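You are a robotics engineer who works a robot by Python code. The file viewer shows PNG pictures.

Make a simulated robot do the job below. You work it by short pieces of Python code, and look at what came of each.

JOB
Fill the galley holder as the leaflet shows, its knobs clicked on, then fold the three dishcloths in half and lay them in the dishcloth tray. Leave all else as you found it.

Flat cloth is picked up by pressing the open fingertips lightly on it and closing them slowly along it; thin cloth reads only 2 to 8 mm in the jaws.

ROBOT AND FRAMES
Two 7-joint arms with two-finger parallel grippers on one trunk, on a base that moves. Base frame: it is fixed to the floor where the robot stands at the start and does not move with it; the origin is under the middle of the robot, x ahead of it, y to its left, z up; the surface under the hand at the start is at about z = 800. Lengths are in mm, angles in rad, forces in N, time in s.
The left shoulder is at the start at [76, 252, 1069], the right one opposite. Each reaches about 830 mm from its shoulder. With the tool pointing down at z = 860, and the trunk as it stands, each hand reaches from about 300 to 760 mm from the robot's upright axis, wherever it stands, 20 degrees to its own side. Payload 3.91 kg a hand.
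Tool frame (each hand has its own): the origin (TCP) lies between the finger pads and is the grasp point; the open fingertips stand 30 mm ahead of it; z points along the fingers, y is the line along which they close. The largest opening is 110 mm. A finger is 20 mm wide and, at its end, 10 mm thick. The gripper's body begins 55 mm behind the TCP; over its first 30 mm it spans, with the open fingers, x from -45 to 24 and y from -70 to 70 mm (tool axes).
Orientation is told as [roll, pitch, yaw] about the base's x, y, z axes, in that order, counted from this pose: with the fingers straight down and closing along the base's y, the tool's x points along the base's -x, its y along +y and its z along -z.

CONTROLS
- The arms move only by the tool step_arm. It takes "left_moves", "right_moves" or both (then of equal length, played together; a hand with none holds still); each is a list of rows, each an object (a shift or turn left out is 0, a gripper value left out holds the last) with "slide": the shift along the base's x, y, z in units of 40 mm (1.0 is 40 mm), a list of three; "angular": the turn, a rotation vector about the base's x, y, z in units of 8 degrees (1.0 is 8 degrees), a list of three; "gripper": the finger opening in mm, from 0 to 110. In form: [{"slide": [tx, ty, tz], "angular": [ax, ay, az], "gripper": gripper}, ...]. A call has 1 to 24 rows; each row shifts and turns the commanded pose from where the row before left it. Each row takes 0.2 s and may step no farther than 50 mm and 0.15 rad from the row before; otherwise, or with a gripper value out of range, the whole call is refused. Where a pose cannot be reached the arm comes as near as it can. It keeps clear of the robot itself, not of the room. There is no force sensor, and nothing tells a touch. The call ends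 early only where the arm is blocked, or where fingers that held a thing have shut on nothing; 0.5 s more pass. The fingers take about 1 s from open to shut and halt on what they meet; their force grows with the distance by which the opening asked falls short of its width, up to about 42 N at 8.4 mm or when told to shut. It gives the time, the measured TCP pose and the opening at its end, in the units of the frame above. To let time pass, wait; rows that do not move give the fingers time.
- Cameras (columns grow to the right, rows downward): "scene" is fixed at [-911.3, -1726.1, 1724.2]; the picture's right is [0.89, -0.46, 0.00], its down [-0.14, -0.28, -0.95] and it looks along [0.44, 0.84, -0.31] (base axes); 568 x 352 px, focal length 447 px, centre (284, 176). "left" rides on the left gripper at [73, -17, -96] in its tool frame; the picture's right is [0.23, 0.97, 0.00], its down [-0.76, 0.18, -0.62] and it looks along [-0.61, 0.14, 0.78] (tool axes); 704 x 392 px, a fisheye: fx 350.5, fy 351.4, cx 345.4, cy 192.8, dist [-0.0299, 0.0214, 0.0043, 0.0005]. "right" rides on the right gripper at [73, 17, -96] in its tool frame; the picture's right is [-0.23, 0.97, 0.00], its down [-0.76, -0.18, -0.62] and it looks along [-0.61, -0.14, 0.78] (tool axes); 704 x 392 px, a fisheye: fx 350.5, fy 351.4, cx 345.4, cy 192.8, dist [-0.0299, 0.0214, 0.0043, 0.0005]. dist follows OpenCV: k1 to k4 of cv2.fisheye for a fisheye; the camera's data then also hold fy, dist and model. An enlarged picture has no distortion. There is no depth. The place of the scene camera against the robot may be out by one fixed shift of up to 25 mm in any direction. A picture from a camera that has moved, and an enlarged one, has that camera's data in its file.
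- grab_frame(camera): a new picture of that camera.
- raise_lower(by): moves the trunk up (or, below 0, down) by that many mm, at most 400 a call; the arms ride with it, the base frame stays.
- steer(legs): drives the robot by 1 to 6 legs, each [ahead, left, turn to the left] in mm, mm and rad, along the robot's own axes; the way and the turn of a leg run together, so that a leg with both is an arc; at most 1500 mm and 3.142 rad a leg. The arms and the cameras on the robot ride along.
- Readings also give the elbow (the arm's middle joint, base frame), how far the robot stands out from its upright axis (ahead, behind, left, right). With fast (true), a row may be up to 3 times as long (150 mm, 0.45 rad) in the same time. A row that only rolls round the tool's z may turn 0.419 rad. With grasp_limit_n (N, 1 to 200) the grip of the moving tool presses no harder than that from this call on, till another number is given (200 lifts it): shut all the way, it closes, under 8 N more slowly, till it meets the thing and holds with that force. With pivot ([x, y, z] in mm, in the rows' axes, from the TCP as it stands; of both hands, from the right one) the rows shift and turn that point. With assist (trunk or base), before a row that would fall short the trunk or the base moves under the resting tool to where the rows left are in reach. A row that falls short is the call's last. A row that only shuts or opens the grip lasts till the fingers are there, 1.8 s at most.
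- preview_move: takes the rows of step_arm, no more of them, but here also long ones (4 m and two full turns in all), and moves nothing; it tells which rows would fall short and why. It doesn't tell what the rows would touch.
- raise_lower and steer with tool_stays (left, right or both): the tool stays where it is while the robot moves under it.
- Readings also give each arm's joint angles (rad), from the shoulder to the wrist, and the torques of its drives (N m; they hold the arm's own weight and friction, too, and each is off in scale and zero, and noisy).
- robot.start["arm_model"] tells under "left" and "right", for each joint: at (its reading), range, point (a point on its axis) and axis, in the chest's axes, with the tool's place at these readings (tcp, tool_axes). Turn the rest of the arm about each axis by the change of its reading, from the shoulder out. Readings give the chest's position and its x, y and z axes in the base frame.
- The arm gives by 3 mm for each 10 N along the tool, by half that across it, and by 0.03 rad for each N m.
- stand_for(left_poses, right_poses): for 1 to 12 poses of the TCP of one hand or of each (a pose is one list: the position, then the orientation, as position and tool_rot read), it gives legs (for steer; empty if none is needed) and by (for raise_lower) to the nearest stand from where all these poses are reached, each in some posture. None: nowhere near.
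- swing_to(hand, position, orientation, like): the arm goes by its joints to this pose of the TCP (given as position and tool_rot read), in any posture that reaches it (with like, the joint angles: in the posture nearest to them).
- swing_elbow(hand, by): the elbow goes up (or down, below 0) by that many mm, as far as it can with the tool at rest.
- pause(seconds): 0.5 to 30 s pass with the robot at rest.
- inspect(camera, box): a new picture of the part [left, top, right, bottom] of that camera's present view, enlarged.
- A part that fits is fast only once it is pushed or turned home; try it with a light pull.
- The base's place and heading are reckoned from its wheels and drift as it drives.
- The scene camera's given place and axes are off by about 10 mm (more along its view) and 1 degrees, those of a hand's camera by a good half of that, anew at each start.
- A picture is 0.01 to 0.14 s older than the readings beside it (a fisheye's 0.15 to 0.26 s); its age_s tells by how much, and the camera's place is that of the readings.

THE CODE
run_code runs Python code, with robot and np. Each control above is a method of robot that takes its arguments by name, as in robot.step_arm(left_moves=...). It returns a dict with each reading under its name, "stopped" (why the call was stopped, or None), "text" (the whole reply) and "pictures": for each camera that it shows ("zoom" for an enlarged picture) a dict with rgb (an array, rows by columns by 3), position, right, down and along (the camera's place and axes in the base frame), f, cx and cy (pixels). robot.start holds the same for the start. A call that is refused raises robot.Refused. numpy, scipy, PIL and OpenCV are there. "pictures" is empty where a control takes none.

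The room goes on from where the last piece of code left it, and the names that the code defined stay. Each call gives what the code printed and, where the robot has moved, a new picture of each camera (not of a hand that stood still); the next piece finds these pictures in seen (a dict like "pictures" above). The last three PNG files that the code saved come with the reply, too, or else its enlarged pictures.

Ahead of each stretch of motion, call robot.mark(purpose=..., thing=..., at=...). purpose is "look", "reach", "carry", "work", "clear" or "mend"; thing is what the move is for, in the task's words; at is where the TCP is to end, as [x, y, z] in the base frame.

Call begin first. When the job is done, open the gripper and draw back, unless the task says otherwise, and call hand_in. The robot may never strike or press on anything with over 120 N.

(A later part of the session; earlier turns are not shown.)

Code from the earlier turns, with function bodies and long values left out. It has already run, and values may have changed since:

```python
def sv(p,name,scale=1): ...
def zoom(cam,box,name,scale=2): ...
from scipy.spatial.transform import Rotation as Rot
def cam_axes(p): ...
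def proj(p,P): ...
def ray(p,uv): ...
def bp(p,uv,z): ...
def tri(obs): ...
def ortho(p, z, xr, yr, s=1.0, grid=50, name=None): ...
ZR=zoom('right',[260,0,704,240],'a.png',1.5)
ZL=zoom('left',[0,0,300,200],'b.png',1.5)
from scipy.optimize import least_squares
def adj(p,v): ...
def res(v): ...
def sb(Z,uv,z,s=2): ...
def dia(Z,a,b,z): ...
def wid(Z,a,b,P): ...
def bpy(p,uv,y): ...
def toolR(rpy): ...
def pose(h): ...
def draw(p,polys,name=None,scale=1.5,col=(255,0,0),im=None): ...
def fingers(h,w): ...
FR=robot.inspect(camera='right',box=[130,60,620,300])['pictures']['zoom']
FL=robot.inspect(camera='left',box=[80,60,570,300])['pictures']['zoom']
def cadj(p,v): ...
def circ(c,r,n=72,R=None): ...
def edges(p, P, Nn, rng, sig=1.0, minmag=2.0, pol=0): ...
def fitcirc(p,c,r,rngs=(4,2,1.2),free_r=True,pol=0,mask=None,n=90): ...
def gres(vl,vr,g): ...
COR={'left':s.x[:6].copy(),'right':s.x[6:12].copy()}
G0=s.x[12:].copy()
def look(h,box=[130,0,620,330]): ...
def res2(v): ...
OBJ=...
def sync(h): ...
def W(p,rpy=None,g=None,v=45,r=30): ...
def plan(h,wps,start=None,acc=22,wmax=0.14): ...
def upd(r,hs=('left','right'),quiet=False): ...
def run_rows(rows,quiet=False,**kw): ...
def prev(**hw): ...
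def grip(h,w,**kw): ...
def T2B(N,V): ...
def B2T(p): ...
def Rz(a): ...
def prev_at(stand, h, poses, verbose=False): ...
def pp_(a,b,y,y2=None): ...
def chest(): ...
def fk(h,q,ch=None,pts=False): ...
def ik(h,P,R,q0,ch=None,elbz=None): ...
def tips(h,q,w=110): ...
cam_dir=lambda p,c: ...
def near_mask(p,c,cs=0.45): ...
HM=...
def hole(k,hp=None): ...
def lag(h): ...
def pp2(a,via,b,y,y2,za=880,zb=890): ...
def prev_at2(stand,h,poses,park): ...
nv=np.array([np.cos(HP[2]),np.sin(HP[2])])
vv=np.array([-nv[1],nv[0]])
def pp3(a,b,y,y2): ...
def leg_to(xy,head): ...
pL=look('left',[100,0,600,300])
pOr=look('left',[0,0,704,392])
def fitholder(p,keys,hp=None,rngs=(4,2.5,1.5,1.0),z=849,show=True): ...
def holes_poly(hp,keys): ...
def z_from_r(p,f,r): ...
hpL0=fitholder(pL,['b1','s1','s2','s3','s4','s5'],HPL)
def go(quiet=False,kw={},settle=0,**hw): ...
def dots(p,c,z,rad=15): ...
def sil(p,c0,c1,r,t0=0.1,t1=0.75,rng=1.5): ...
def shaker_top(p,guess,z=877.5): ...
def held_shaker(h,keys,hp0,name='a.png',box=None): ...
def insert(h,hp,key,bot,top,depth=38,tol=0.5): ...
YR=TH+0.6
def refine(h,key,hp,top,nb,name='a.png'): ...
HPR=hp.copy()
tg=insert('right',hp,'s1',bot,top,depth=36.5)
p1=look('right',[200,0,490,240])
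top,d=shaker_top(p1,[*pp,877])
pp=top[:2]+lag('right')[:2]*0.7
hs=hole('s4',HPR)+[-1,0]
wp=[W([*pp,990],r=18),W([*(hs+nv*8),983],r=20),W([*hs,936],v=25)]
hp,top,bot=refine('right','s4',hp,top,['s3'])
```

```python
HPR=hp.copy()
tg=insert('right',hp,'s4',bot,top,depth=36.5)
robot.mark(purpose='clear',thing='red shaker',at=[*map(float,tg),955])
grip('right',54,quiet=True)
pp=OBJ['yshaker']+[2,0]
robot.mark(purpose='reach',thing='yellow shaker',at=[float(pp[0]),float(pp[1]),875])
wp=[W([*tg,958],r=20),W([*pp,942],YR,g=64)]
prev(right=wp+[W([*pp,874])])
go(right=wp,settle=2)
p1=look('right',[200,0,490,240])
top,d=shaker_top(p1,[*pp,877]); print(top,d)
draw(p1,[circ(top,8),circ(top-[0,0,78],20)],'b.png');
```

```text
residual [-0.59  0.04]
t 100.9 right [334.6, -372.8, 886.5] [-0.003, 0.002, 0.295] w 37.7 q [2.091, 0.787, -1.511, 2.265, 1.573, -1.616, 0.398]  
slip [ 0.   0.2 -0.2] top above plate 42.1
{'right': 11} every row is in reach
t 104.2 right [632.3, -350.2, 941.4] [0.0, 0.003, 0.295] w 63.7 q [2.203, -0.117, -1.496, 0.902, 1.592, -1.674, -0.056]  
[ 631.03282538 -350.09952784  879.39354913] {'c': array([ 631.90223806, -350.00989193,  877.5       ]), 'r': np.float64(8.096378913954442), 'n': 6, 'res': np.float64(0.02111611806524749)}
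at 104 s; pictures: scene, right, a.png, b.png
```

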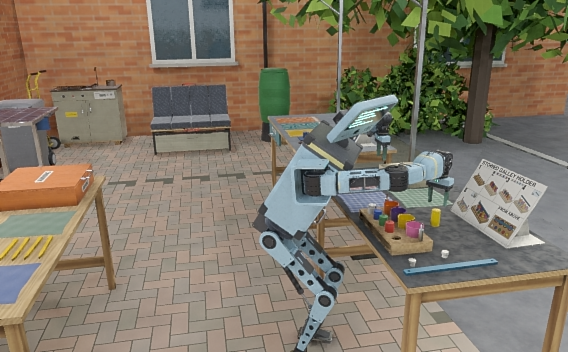

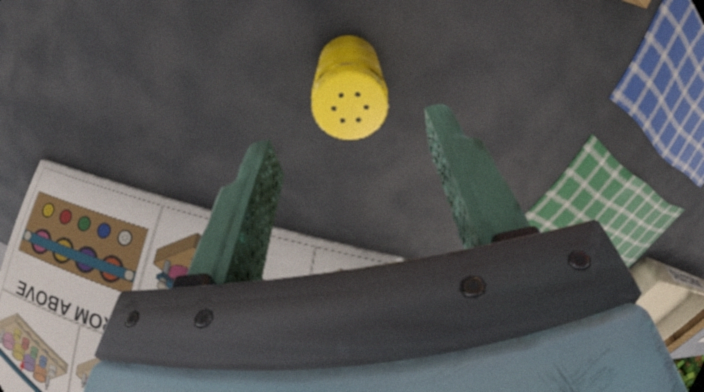

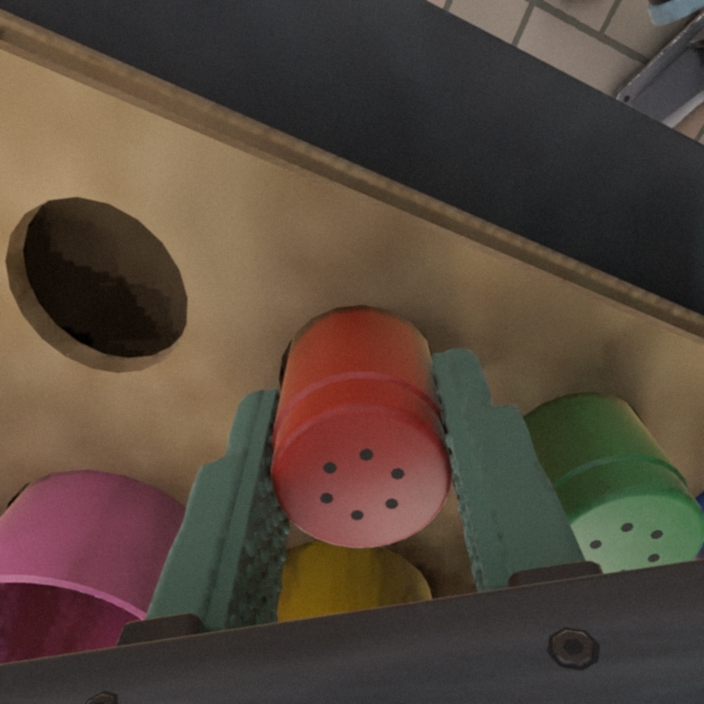

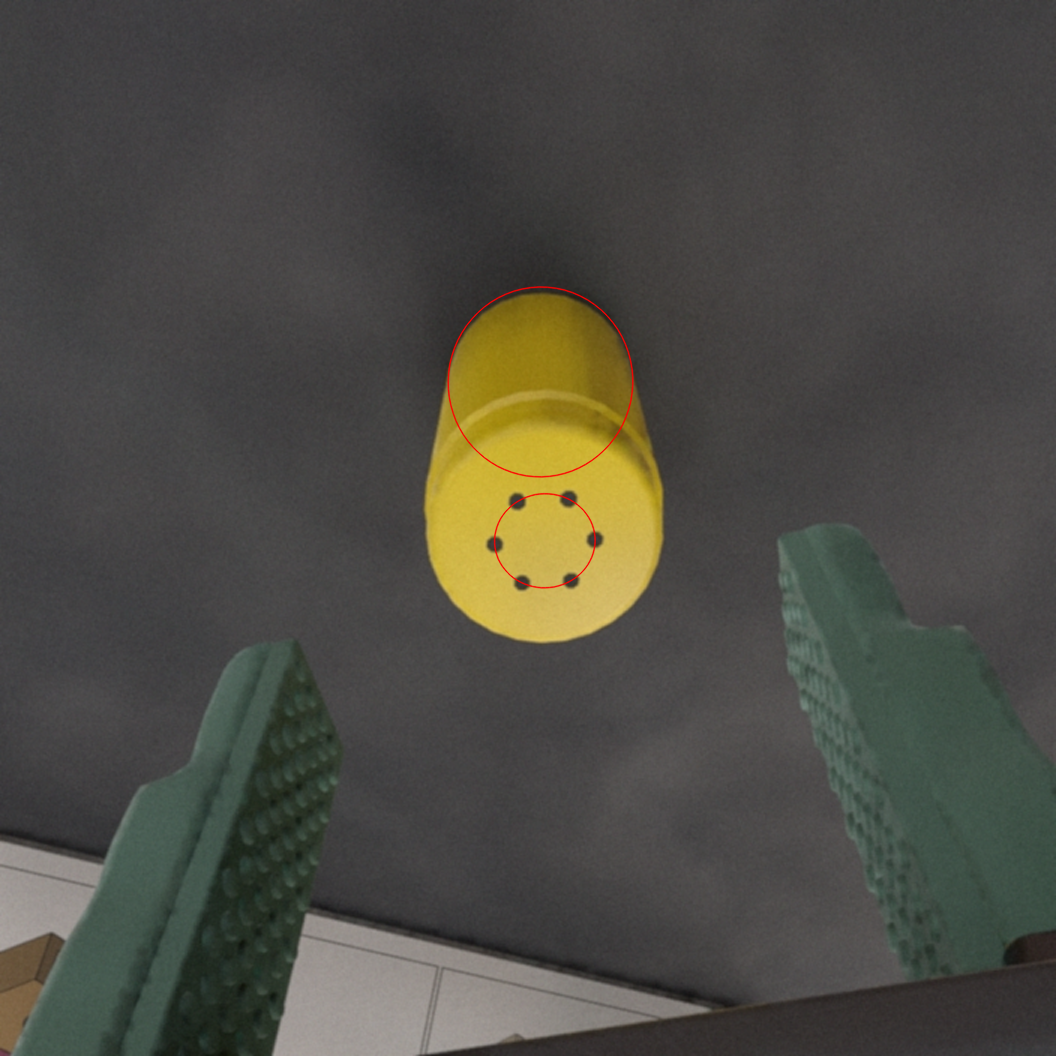

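```python
pY1=look('right',[100,0,600,300])
pp=top[:2]+lag('right')[:2]*0.7+[0.7,0]
go(right=[W([*pp,915],r=10),W([*pp,875],v=25)],quiet=True)
grip('right',0,grasp_limit_n=20)
hs=hole('s5',HPR)
robot.mark(purpose='carry',thing='yellow shaker',at=[*map(float,hs),887])
wp=[W([*(pp+[-2,0]),930],r=25),W([*(hs+nv*180+vv*115),985],r=40),W([*(hs+nv*8+vv*4),983],r=20),W([*hs,936],v=25)]
prev(right=wp+[W([*hs,884])])
go(right=wp,settle=2)
p2,hp,top,bot=held_shaker('right',['s5'],HPR,box=[130,0,540,260],name='b.png')
hp,top,bot=refine('right','s5',hp,top,['s4'])
```

```text
t 107.7 right [631.9, -350.2, 874.7] [-0.002, 0.002, 0.295] w 37.7 q [2.114, -0.105, -1.564, 0.935, 1.555, -1.571, -0.04]  
{'right': 14} every row is in reach
t 110.6 right [314.9, -437.9, 935.6] [-0.002, 0.003, 0.295] w 37.7 q [2.166, 0.934, -1.424, 2.169, 1.689, -1.709, 0.164]  
holder [441.2, -333.3, -0.2964, 849.1] {'s5': 37}
top [ 314.1 -438.2  940.3] 6 bottom [ 315.  -438.1  862.3] 70 tcp [ 314.9 -437.9  935.6] hole [ 314.6 -438.1]
s4 [ 333.  -372.8  891.6] [ 334.6 -372.4]
z 849.6 hole [ 314.3 -438.1  849.6] 72 bottom [ 315.1 -438.1  862.2] 70 top [ 314.1 -438.2  940.2]
at 111 s; pictures: scene, right, b.png, a.png
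```

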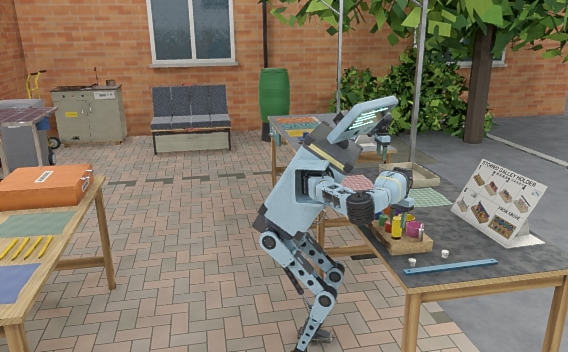

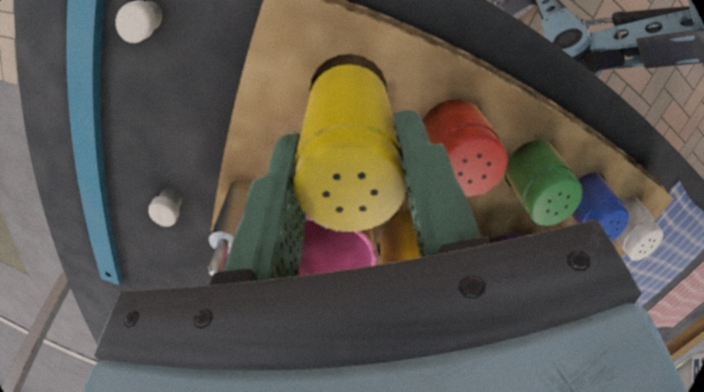

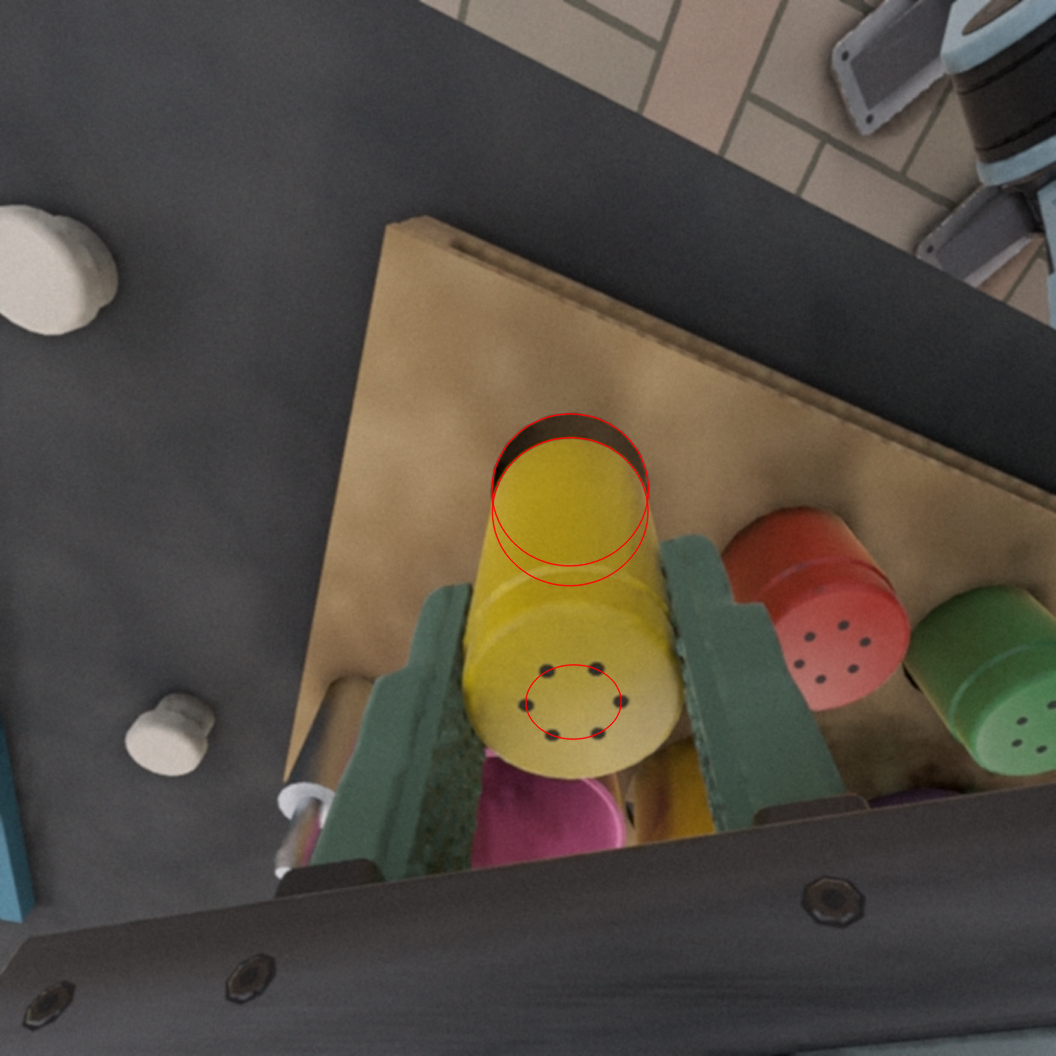

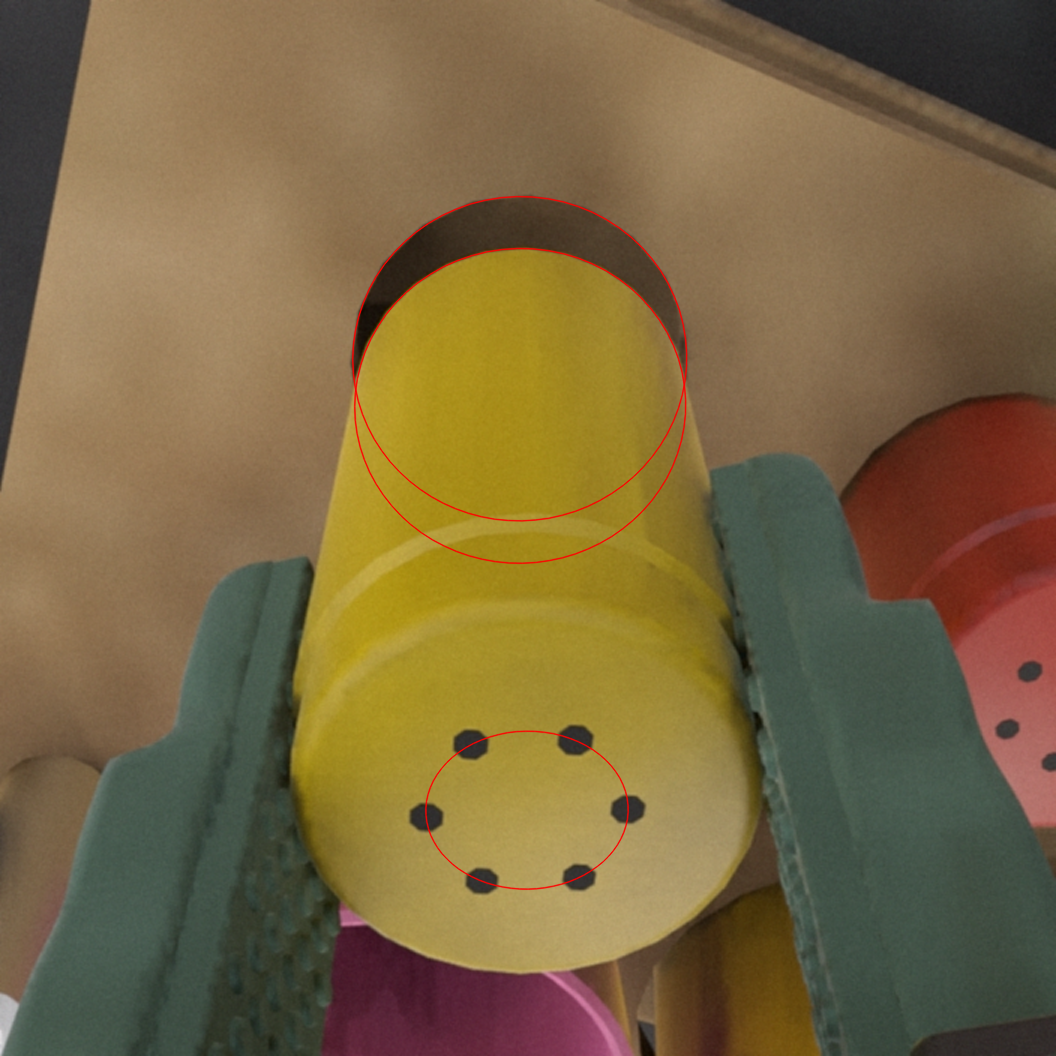

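```python
HPR=hp.copy(); pYs=p2
tg=insert('right',hp,'s5',bot,top,depth=36.5)
robot.mark(purpose='clear',thing='yellow shaker',at=[*map(float,tg),955])
grip('right',54,quiet=True)
def pnp_tilt(p,keys,hp):
    hp=fitholder(p,keys,hp,show=False); obs=[]
    for k in keys:
        r=35 if k[0]=='b' else 21.25; c=np.r_[hole(k,hp),hp[3]]; P=circ(c,r,60)[:-1]
        obs+=[(k,uv) for _,uv in edges(p,P,(P-c)/r,1.3,pol=1)]
    D=np.array([ray(p,uv) for _,uv in obs]); M=np.array([HM[k] for k,_ in obs]); rr=np.array([35 if k[0]=='b' else 21.25 for k,_ in obs]); o=p['position']; sm=np.array([k[0]=='s' for k,_ in obs])
    def f(v):
        D2=D@Rot.from_rotvec([v[4],v[5],0]).as_matrix().T; M2=M.copy(); M2[sm,0]+=v[6]; M2[sm,1]*=1+v[7]
        return np.linalg.norm(o[:2]+D2[:,:2]*((v[3]-o[2])/D2[:,2:3])-(v[:2]+M2@Rz(v[2])[:2,:2].T),axis=1)-rr-v[8]
    s=least_squares(f,np.r_[hp,0,0,0,0,0],loss='cauchy',f_scale=0.3,x_scale=[1,1,.01,1,.01,.01,1,.01,1]); print(np.round(s.x,4),(np.abs(s.fun)<0.5).sum(),len(obs))
    return s.x
allk=['b1','b2','b3','b4','s1','s2','s3','s4','s5']
np.set_printoptions(suppress=True)
pnp_tilt(cadj(ZR,COR['right']),allk,[441,-334,-0.302,849]); pnp_tilt(cadj(FR,COR['right']),['b2','b3','b4','s3','s4','s5'],[441,-334,-0.302,849])
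pnp_tilt(cadj(ZL,COR['left']),['b1','b2','b3','s1','s2','s3','s4'],[441,-333,-0.302,849]); pnp_tilt(pL,['b1','s1','s2','s3','s4','s5'],hpL0)
print({k:pOr['raw'][k] for k in ('f','cx','cy')},pOr['rgb'].shape)
```

```text
residual [-0.56  0.98]
t 112.7 right [314.0, -437.4, 886.8] [-0.003, 0.004, 0.295] w 37.7 q [2.073, 0.946, -1.491, 2.189, 1.566, -1.623, 0.162]  
slip [-0.2 -0.1 -0.1] top above plate 41.7
[ 439.3827 -334.756    -0.3024  846.9372   -0.0002    0.0112   -0.3522
   -0.0004    0.0153] 437 459
[ 439.289  -334.8332   -0.3021  847.0819   -0.0004    0.0109   -0.2637
   -0.0009    0.0329] 294 305
[ 441.9479 -332.4998   -0.3025  847.2411    0.0056   -0.0031   -0.1309
   -0.0023    0.0495] 380 389
[ 442.8366 -334.3583   -0.2991  847.1321    0.0031   -0.0073   -0.1848
   -0.0019    0.0445] 304 313
{'f': 164.1, 'cx': 351.9, 'cy': 351.9} (704, 704, 3)
at 113 s; pictures: scene, right, a.png
```

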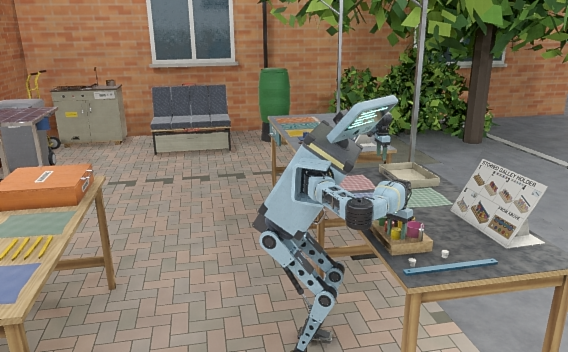

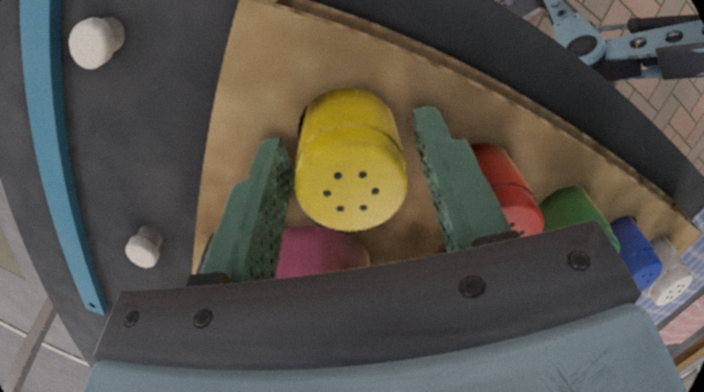

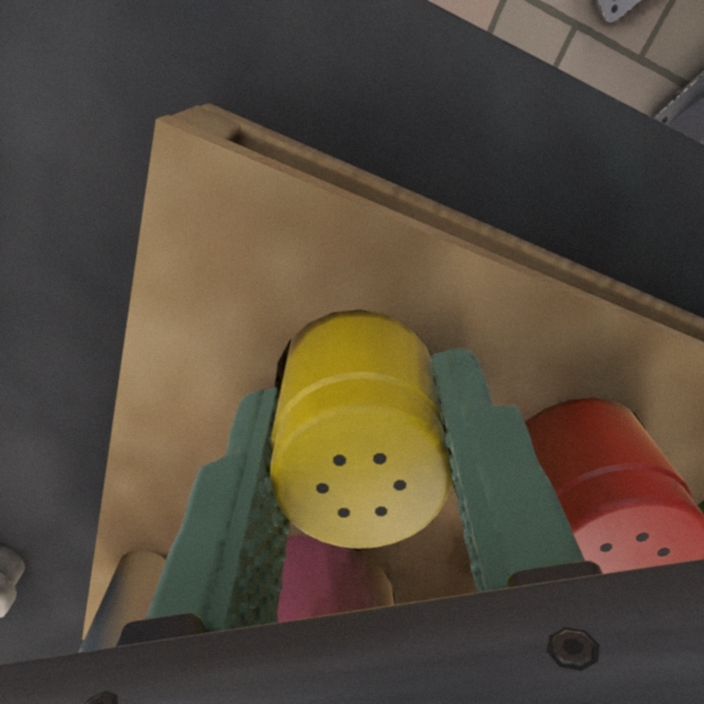

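```python
def wrot(p,v):
    A=cam_axes(p); A2=cam_axes(cadj(p,v)); return Rot.from_matrix(A2.T@np.linalg.inv(A.T)).as_rotvec()
COR0={k:v.copy() for k,v in COR.items()}
tl=wrot(FL,COR0['left'])[:2]+[0.0064,-0.003]; tr=wrot(FR,COR0['right'])[:2]+[-0.0003,0.011]
s=least_squares(lambda v:np.r_[gres(v[:6],v[6:12],v[12:]),(wrot(FL,v[:6])[:2]-tl)/0.001,(wrot(FR,v[6:12])[:2]-tr)/0.001],np.r_[COR0['left'],COR0['right'],G0])
print(np.round(s.x,4),np.round(s.fun,1))
COR={'left':s.x[:6].copy(),'right':s.x[6:12].copy()}
pnp_tilt(cadj(ZR,COR['right']),allk,[441,-334,-0.302,849]);pnp_tilt(cadj(pL['raw'],COR['left']),['b1','s1','s2','s3','s4','s5'],hpL0)
for k in HM:
    if k[0]=='s': HM[k]=(-90.7,HM[k][1]*0.999)
barC=(OBJ['barA']+OBJ['barB'])/2; dB=OBJ['barB']-OBJ['barA']; yB=float(np.arctan2(dB[1],dB[0])); print(barC,yB)
robot.mark(purpose='reach',thing='bar',at=[float(barC[0]),float(barC[1]),833])
wp=[W([*tg,962],r=20),W([*barC,962],yB,g=50)]
prev(right=wp+[W([*barC,832])])
go(right=wp,settle=2)
pB=look('right',[0,0,704,392]); sv(pB,'a.png',1.5)
```

```text
[  0.8253   2.8032   2.3527  -0.0062   0.0113  -0.0052  -0.5574   0.4323
   1.1291   0.0058   0.0001  -0.002   45.7089  25.0878 -62.7047  22.3154
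  29.4613   9.6405] [-0.3  1.   0.7 -0.   0.5 -0.1 -0.5 -0.5 -0.5 -0.3 -0.6 -0.7 -0.9 -1.4
 -0.9 -1.3  0.3  0.9  0.8 -0.9  1.6 -0.7  0.1 -0.3 -0.  -0.3 -0.3  0.1
  0.3  1.   0.2  1.9  0.7  0.7 -0.   0.6 -0.2  0.1  0.4  0.8  0.  -0.3
 -1.7 -0.1 -0.1 -1.4  0.4 -0.1 -0.7]
[ 439.6145 -334.677    -0.3029  847.5713    0.0002    0.0025   -0.3423
   -0.0011    0.    ] 466 492
[ 443.0434 -334.9598   -0.2946  847.0438    0.0009   -0.0029   -0.147
   -0.0021    0.0347] 304 314
[ 387.9  -674.25] -0.28073377829945795
{'right': 12} every row is in reach
t 115.8 right [387.9, -674.4, 961.7] [-0.002, 0.005, -0.283] w 49.6 q [2.222, 0.67, -1.471, 1.086, 1.562, -1.752, -0.086]
at 116 s; pictures: scene, right, a.png
```

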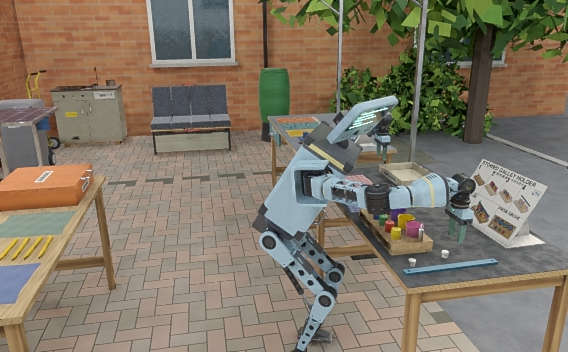

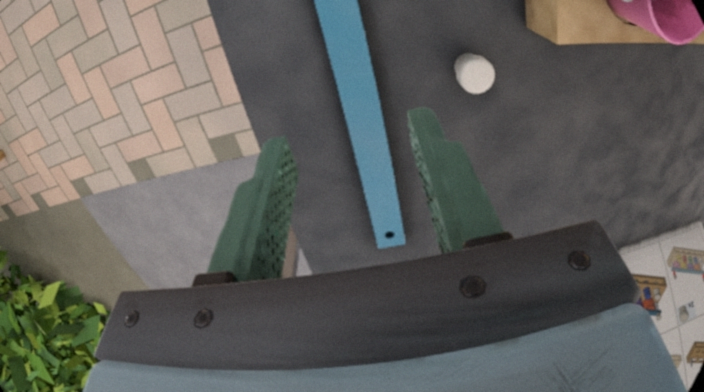

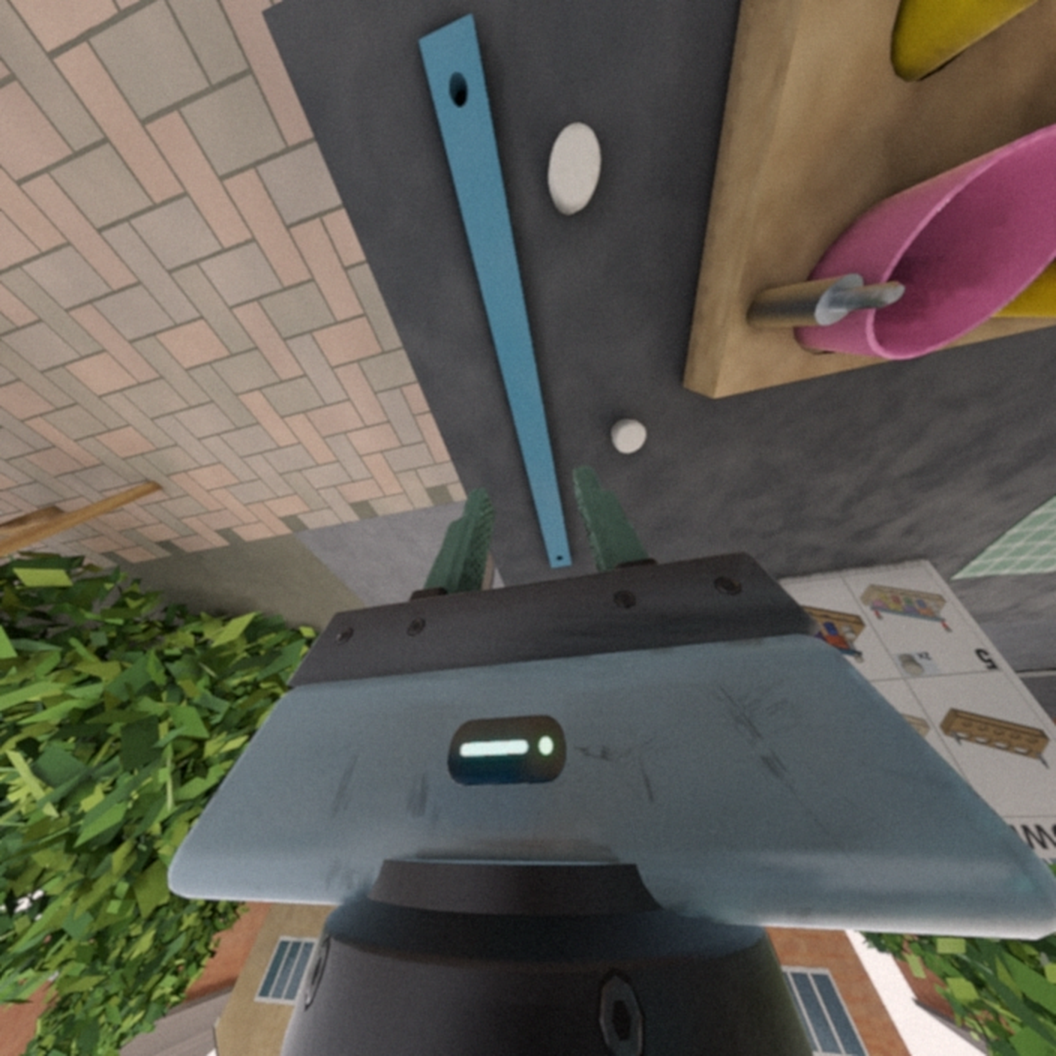

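```python
def box_at(h,P,half=45):
    p=cadj(robot.grab_frame(camera=h)['pictures'][h],COR[h]); u,v=proj(p,P)[0]
    u=float(np.clip(u,half,704-half)); v=float(np.clip(v,half,392-half))
    return [int(u-half),int(v-half),int(u+half),int(v+half)]
pF=look('right',box_at('right',[*OBJ['barB'],812],55)); pN=look('right',[150,0,600,260])
zb=811.5
A0=bp(pB,np.array([458,90])/1.5,zb); B0=bp(pB,np.array([559,558])/1.5,zb)
fB=fitcirc(pF,B0,5,rngs=(2.5,1.2,0.8),pol=1,free_r=True); print('B',fB['c'],fB['r'],fB['n'])
fA=fitcirc(pB,A0,5,rngs=(2,1.2,0.8),pol=1,free_r=True); print('A',fA['c'],fA['r'],fA['n'],np.linalg.norm(fA['c']-fB['c']))
print('corners',[np.round(bp(pB,np.array(u)/1.5,zb),1) for u in [(419,41),(472,14),(550,569),(572,566)]])
for k in ('k1','k2'):
    pk_=look('right',box_at('right',[*OBJ[k],823],55)) if k=='k1' else pB
    g=fitcirc(pk_,[*OBJ[k],821.5],14.3,rngs=(5,2.5,1.2),pol=-1); print(k,g['c'],g['r'],g['n'])
    if k=='k1': draw(pk_,[circ(g['c'],g['r'])],'b.png')
print('post tip',tri([(pB,np.array([901,291])/1.5),(cadj(FR,COR['right']),np.array([462,611])/2)]), 'shoulder',tri([(pB,np.array([838,300])/1.5),(cadj(FR,COR['right']),np.array([474,566])/2)]))
draw(pF,[circ(fB['c'],fB['r'])],'a.png');
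```

```text
B [ 558.94539454 -722.26298156  811.5       ] 4.974016821011406 90
A [ 215.58426883 -623.03793464  811.5       ] 4.719570593623772 88 357.4107896843551
corners [array([ 195.7, -631.9,  811.5]), array([ 203.5, -604.9,  811.5]), array([ 573. , -743.7,  811.5]), array([ 582.6, -713.3,  811.5])]
k1 [ 437.39168516 -593.88674364  821.5       ] 13.916850644781839 80
k2 [ 271.57706547 -581.7553835   821.5       ] 14.896061810320637 74
post tip (array([ 384.18789128, -504.96761571,  922.69775481]), [np.float64(0.5209726487610796), np.float64(0.520972648760984)]) shoulder (array([ 384.82980947, -505.29552062,  898.07331591]), [np.float64(0.7577625609699082), np.float64(0.7577625609698183)])
at 116 s; pictures: b.png, a.png
```

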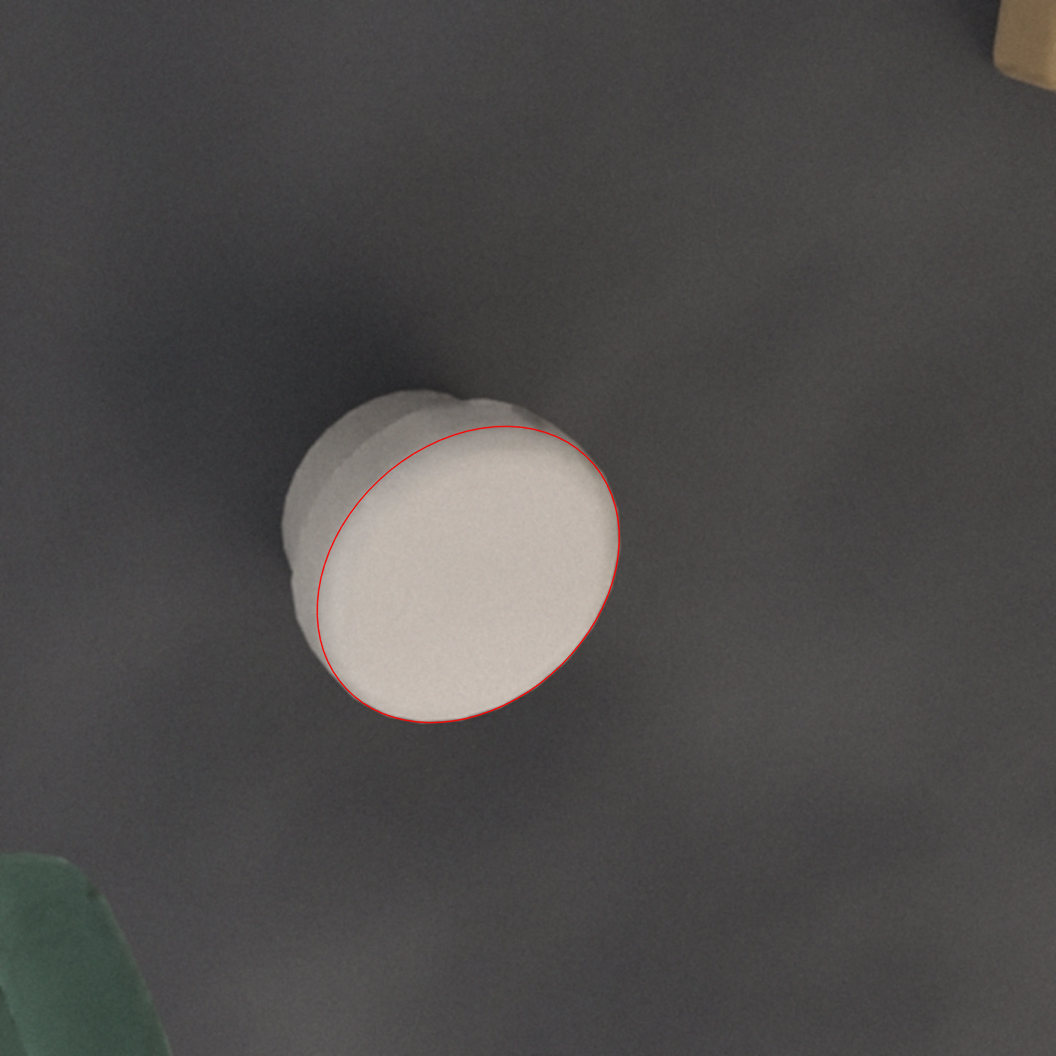

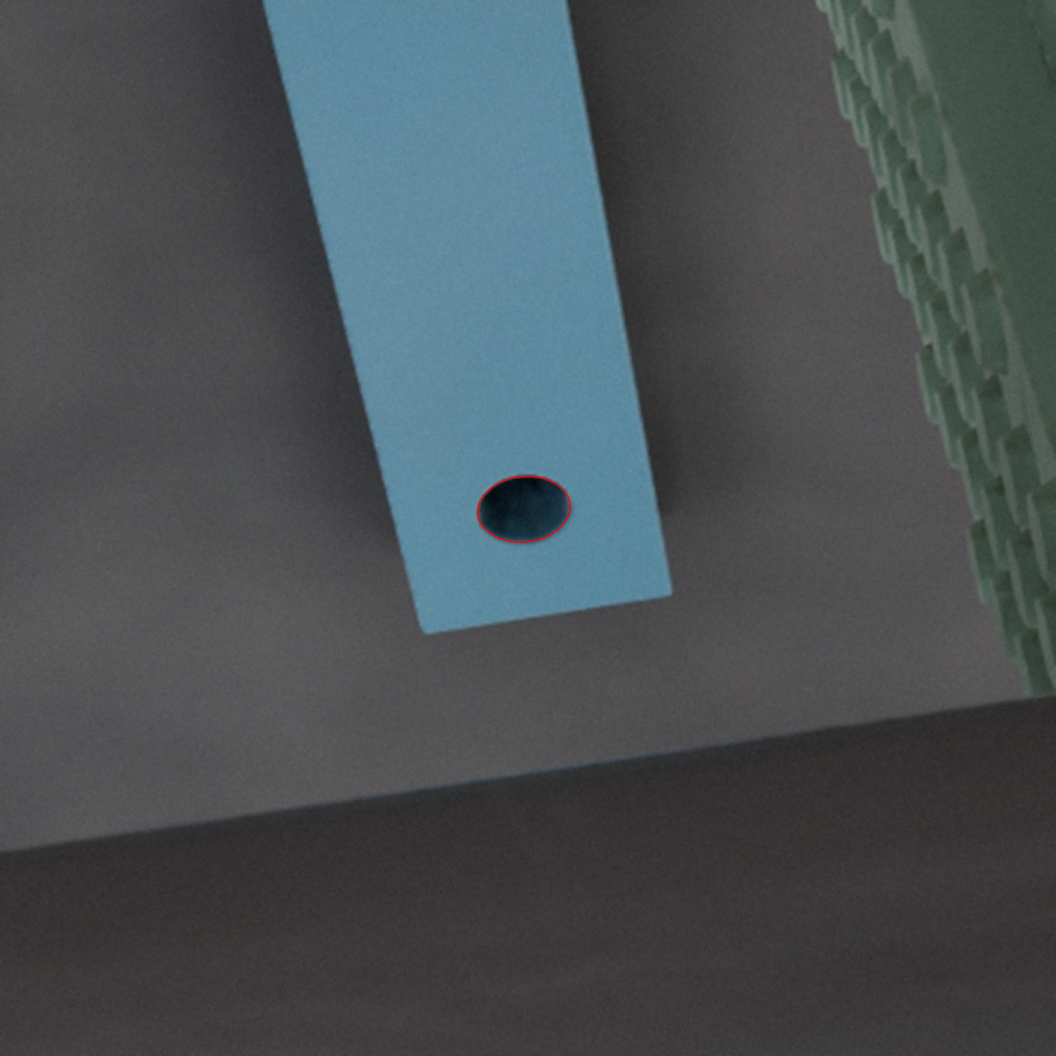

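```python
barC=(fA['c'][:2]+fB['c'][:2])/2; dB=fB['c'][:2]-fA['c'][:2]; yB=float(np.arctan2(dB[1],dB[0]))
OBJ['k1']=np.array([437.4,-593.9]); OBJ['k2']=np.array([271.6,-581.8])
pp=barC+lag('right')[:2]*0.7
go(right=[W([*pp,900],yB,r=10),W([*pp,850],v=35,r=0),W([*pp,831.3],v=12)],settle=1)
pG0=look('right',[150,0,560,300])
grip('right',0,grasp_limit_n=200)
tG,RG=pose('right'); barT=RG.T@(np.r_[barC,zb]-tG); print('bar centre in tool',barT)
pG=look('right',[150,0,560,300]); sv(pG,'a.png')
HPR=np.array([441.0,-333.8,-0.2975,848.0]); cH=HPR[:2]; yH=HPR[2]+np.pi/2
robot.mark(purpose='carry',thing='bar',at=[*map(float,cH),930])
wp=[W([*pp,900],yB,v=35,r=10),W([*pp,985],yB,r=35),W([*cH,980],yH,r=12),W([*cH,962],v=12)]
prev(right=wp+[W([*cH,929])])
go(right=wp,settle=2)
pH=look('right',[0,0,704,392]); sv(pH,'b.png',1.5)
ZH=zoom('scene',[360,195,440,245],'c.png',2)
```

```text
t 117.2 right [386.7, -672.7, 833.1] [-0.003, 0.004, -0.283] w 49.6 q [2.018, 0.691, -1.517, 1.127, 1.499, -1.524, -0.068]  
t 118.2 right [387.7, -671.3, 833.4] [-0.004, 0.002, -0.281] w 27.0 q [2.016, 0.693, -1.517, 1.134, 1.497, -1.522, -0.063]  
bar centre in tool [-0.00020405 -1.33055934 21.90554086]
{'right': 19} every row is in reach
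t 122.4 right [441.4, -333.6, 961.7] [0.0, 0.002, 1.276] w 27.0 q [2.194, 0.421, -1.4, 1.915, 1.698, -1.738, -0.55]
at 122 s; pictures: scene, right, a.png, b.png, c.png
```

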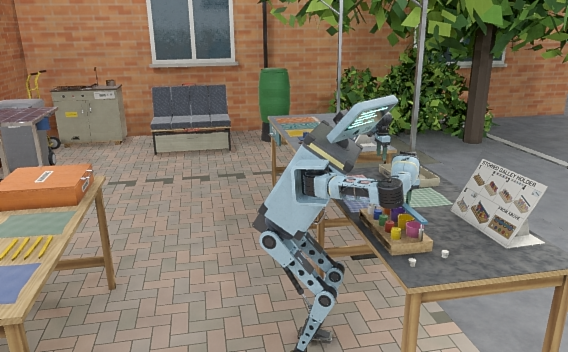

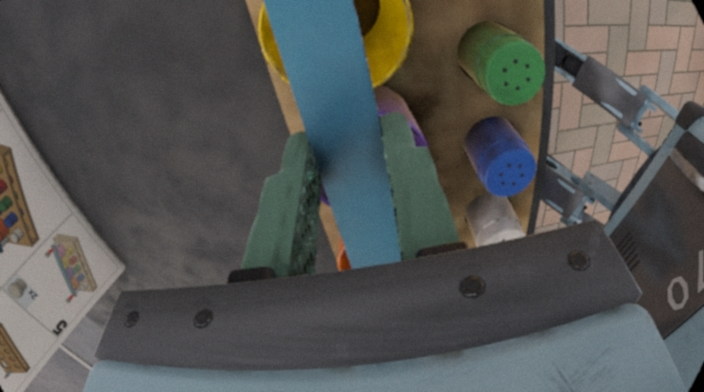

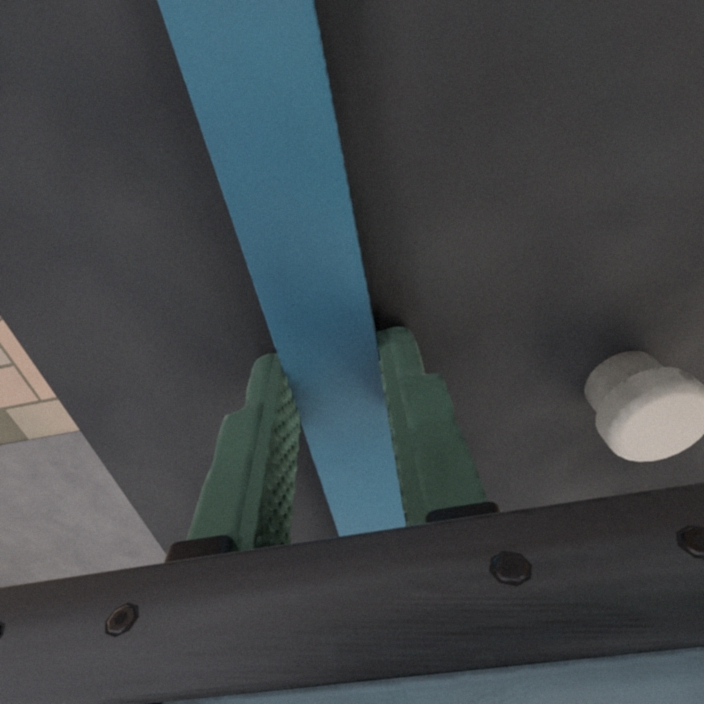

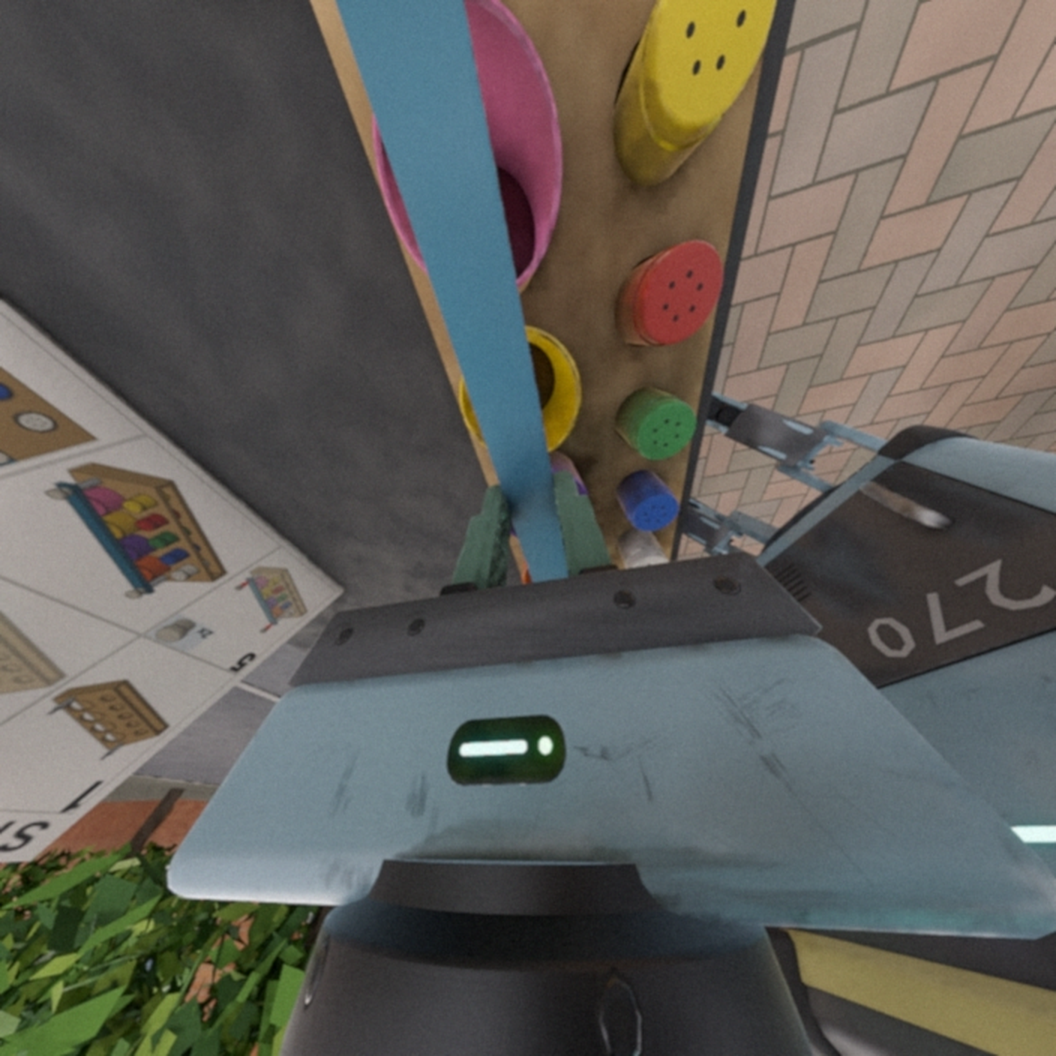

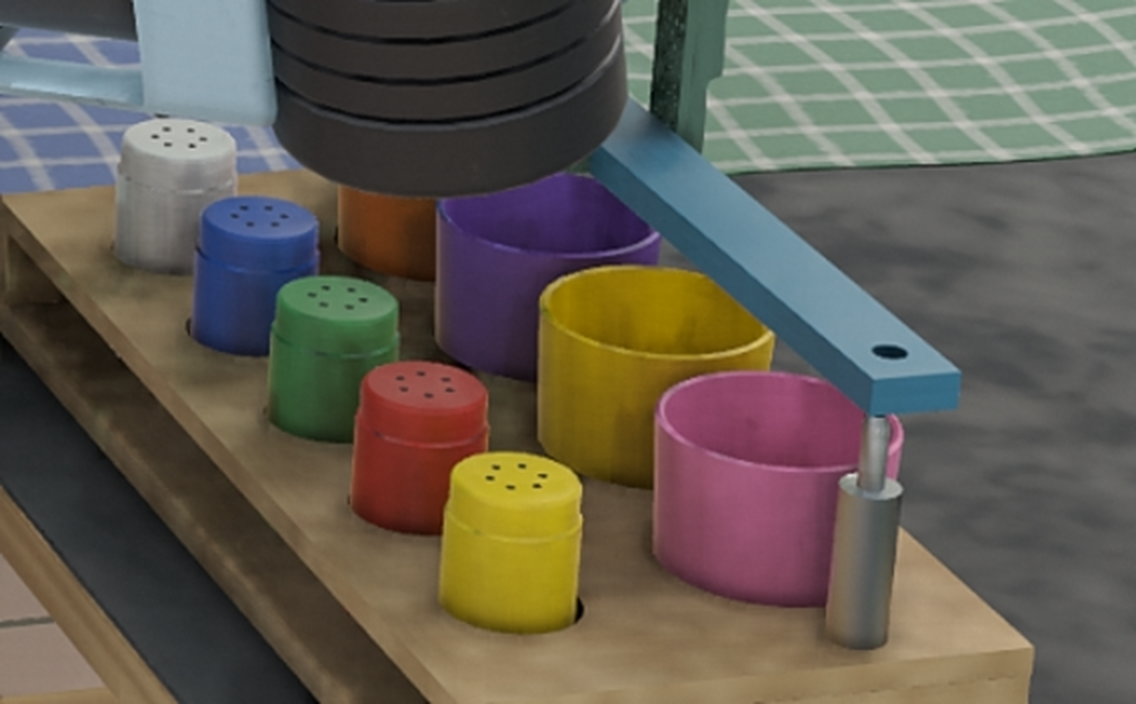

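```python
def linepts(p,P0,P1,nrm,rng,z,pol=0,n=40):
    P=np.array([P0+(P1-P0)*t_ for t_ in np.linspace(0,1,n)]); 
    return np.array([bp(p,uv,z) for _,uv in edges(p,P,[nrm]*n,rng,pol=pol)])
def toH(P,hp): return (np.atleast_2d(P)[:,:2]-hp[:2])@Rz(hp[2])[:2,:2]
def frH(N,V,hp,z=None): return np.r_[hp[:2]+Rz(hp[2])[:2,:2]@[N,V],hp[3] if z is None else z]
def rline(Q):
    s=least_squares(lambda v:Q[:,0]-v[0]-v[1]*Q[:,1],[np.median(Q[:,0]),0],loss='cauchy',f_scale=0.3); return s.x,int((np.abs(s.fun)<0.5).sum())
q=cadj(ZR,COR['right']); h0=fitholder(q,allk,[439.6,-334.7,-0.303,847.5]); n0=np.r_[Rz(h0[2])[:2,0],0]; v0=np.r_[Rz(h0[2])[:2,1],0]
print('far',rline(toH(linepts(q,frH(48,-190,h0),frH(48,-50,h0),n0,5,h0[3]),h0)))
print('near',rline(toH(linepts(q,frH(-130,-190,h0),frH(-130,150,h0),n0,5,h0[3]),h0)))
print('right end',rline(toH(linepts(q,frH(-125,-195,h0),frH(-20,-195,h0),v0,5,h0[3]),h0)[:,::-1]))
print('post',toH(bp(cadj(FR,COR['right']),np.array([474,566])/2,h0[3]+50),h0),toH(bp(cadj(FR,COR['right']),np.array([462,611])/2,h0[3]+74),h0))
t,R=pose('right'); pH2=look('right',[170,0,560,280]); hp=HPR.copy(); n0=np.r_[Rz(hp[2])[:2,0],0]
for nm,p in (('wide',pH),('zoom',pH2)):
    print(nm,'far',rline(toH(linepts(p,frH(48,-150,hp),frH(48,-10,hp),n0,4,hp[3]),hp)),'near',rline(toH(linepts(p,frH(-130,-150,hp),frH(-130,100,hp),n0,4,hp[3]),hp)))
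    zt=t[2]-21.9
    for sg in (1,-1): print('  bar',sg,rline(toH(np.r_[linepts(p,frH(14*sg,-120,hp,zt),frH(14*sg,-15,hp,zt),n0,3,zt),linepts(p,frH(14*sg,25,hp,zt),frH(14*sg,60,hp,zt),n0,3,zt)],hp)))
for k in ('s2','s3','s4'):
    tp,dd=shaker_top(pH2,[*hole(k,hp),890],890); print(k,np.round(toH(tp,hp)-HM[k],1),round(tp[2],1),np.round(toH(dd['c'],hp)-HM[k],1))
print('tcp',toH(t,hp),'bar centre',toH(t+R@[barT[0],0,barT[2]],hp))
ZH2=zoom('scene',[405,210,435,240],'c.png',1.5); sv(pH2,'a.png',1.5)
```

```text
holder [440.1, -334.7, -0.3025, 847.8] {'b1': 37, 'b2': 37, 'b3': 48, 'b4': 58, 's1': 60, 's2': 59, 's3': 59, 's4': 59, 's5': 38}
far (array([49.08987105,  0.00142478]), 40)
near (array([-133.1500824 ,    0.00024388]), 40)
right end (array([-196.8844682 ,   -0.00124438]), 40)
post [[  -0.97932361 -179.14302049]] [[  -1.54798986 -179.19003229]]
wide far (array([47.24647658,  0.00187394]), 37) near (array([-129.8435674,    0.       ]), 1)
  bar 1 (array([13.69003257, -0.00528167]), 71)
  bar -1 (array([-13.63333133,   0.01036478]), 57)
zoom far (array([46.92001576, -0.00058494]), 27) near (array([-133.31903643,   -0.00087057]), 3)
  bar 1 (array([13.81164939, -0.00433638]), 68)
  bar -1 (array([-13.73222429,   0.01640432]), 58)
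s2 [[-1.3 -2.7]] 889.3 [[-1.  -3.3]]
s3 [[-2.4 -1.7]] 889.9 [[-2.4 -1.7]]
Traceback (most recent call last):
  File "code49", line 20, in <module>
    tp,dd=shaker_top(pH2,[*hole(k,hp),890],890); print(k,np.round(toH(tp,hp)-HM[k],1),round(tp[2],1),np.round(toH(dd['c'],hp)-HM[k],1))
          ~~~~~~~~~~^^^^^^^^^^^^^^^^^^^^^^^^^^^
  File "code33", line 3, in shaker_top
    d=dots(p,guess,z,18); d=dots(p,d['c'],z); return z_from_r(p,d,8.0),d
                                   ~^^^^^
TypeError: 'NoneType' object is not subscriptable
at 122 s; pictures: 321_zoom.png
```

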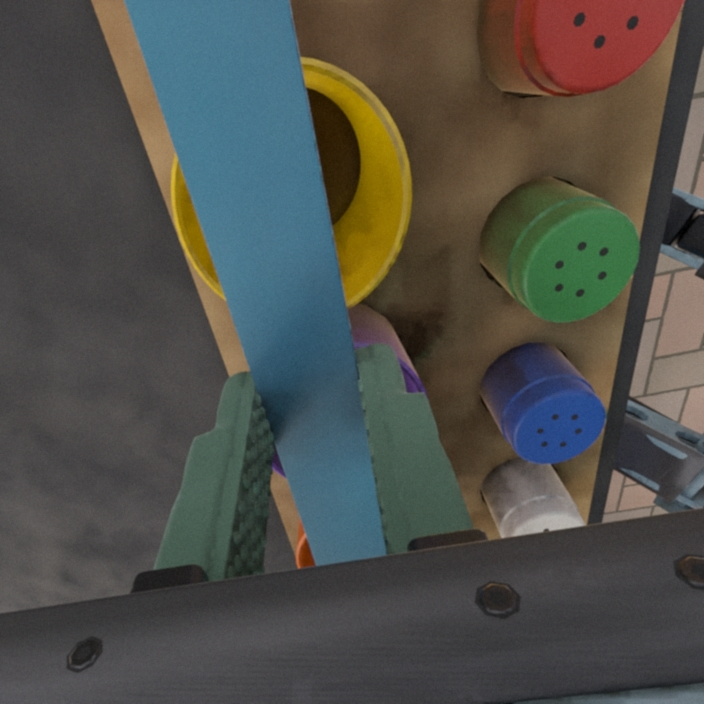

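```python
pG2=look('right',[150,0,560,300])
def bar_in_tool(p,t,R,zt=21.9):
    out=[]
    for sg in (1,-1):
        xs=np.r_[np.linspace(-60,-25,20),np.linspace(20,100,40)]
        P=np.array([t+R@[x,14*sg,zt] for x in xs]); e=edges(p,P,[R[:,1]]*len(P),3)
        o=R.T@(p['position']-t); Q=[]
        for _,uv in e:
            d=R.T@ray(p,uv); X=o+d*(zt-o[2])/d[2]; Q.append([X[1],X[0]])
        out.append(rline(np.array(Q)))
    return out
print(bar_in_tool(pG,tG,RG)); print(bar_in_tool(pG2,t,R))
pLw=look('left',[0,0,160,160]); sv(pLw,'b.png',1.5)
print(proj(pLw,[frH(0,179,hp,922)])*1.5)
sv(pG2,'a.png')
ZH2=zoom('scene',[405,210,435,240],'c.png',1.5)
```

```text
[(array([13.26137578,  0.01618079]), 47), (array([-14.28729389,  -0.00028963]), 54)]
[(array([14.05486354,  0.01830575]), 44), (array([-13.49621913,  -0.00067418]), 55)]
[[-749.67888958 -139.80317379]]
at 122 s; pictures: b.png, a.png, c.png
```

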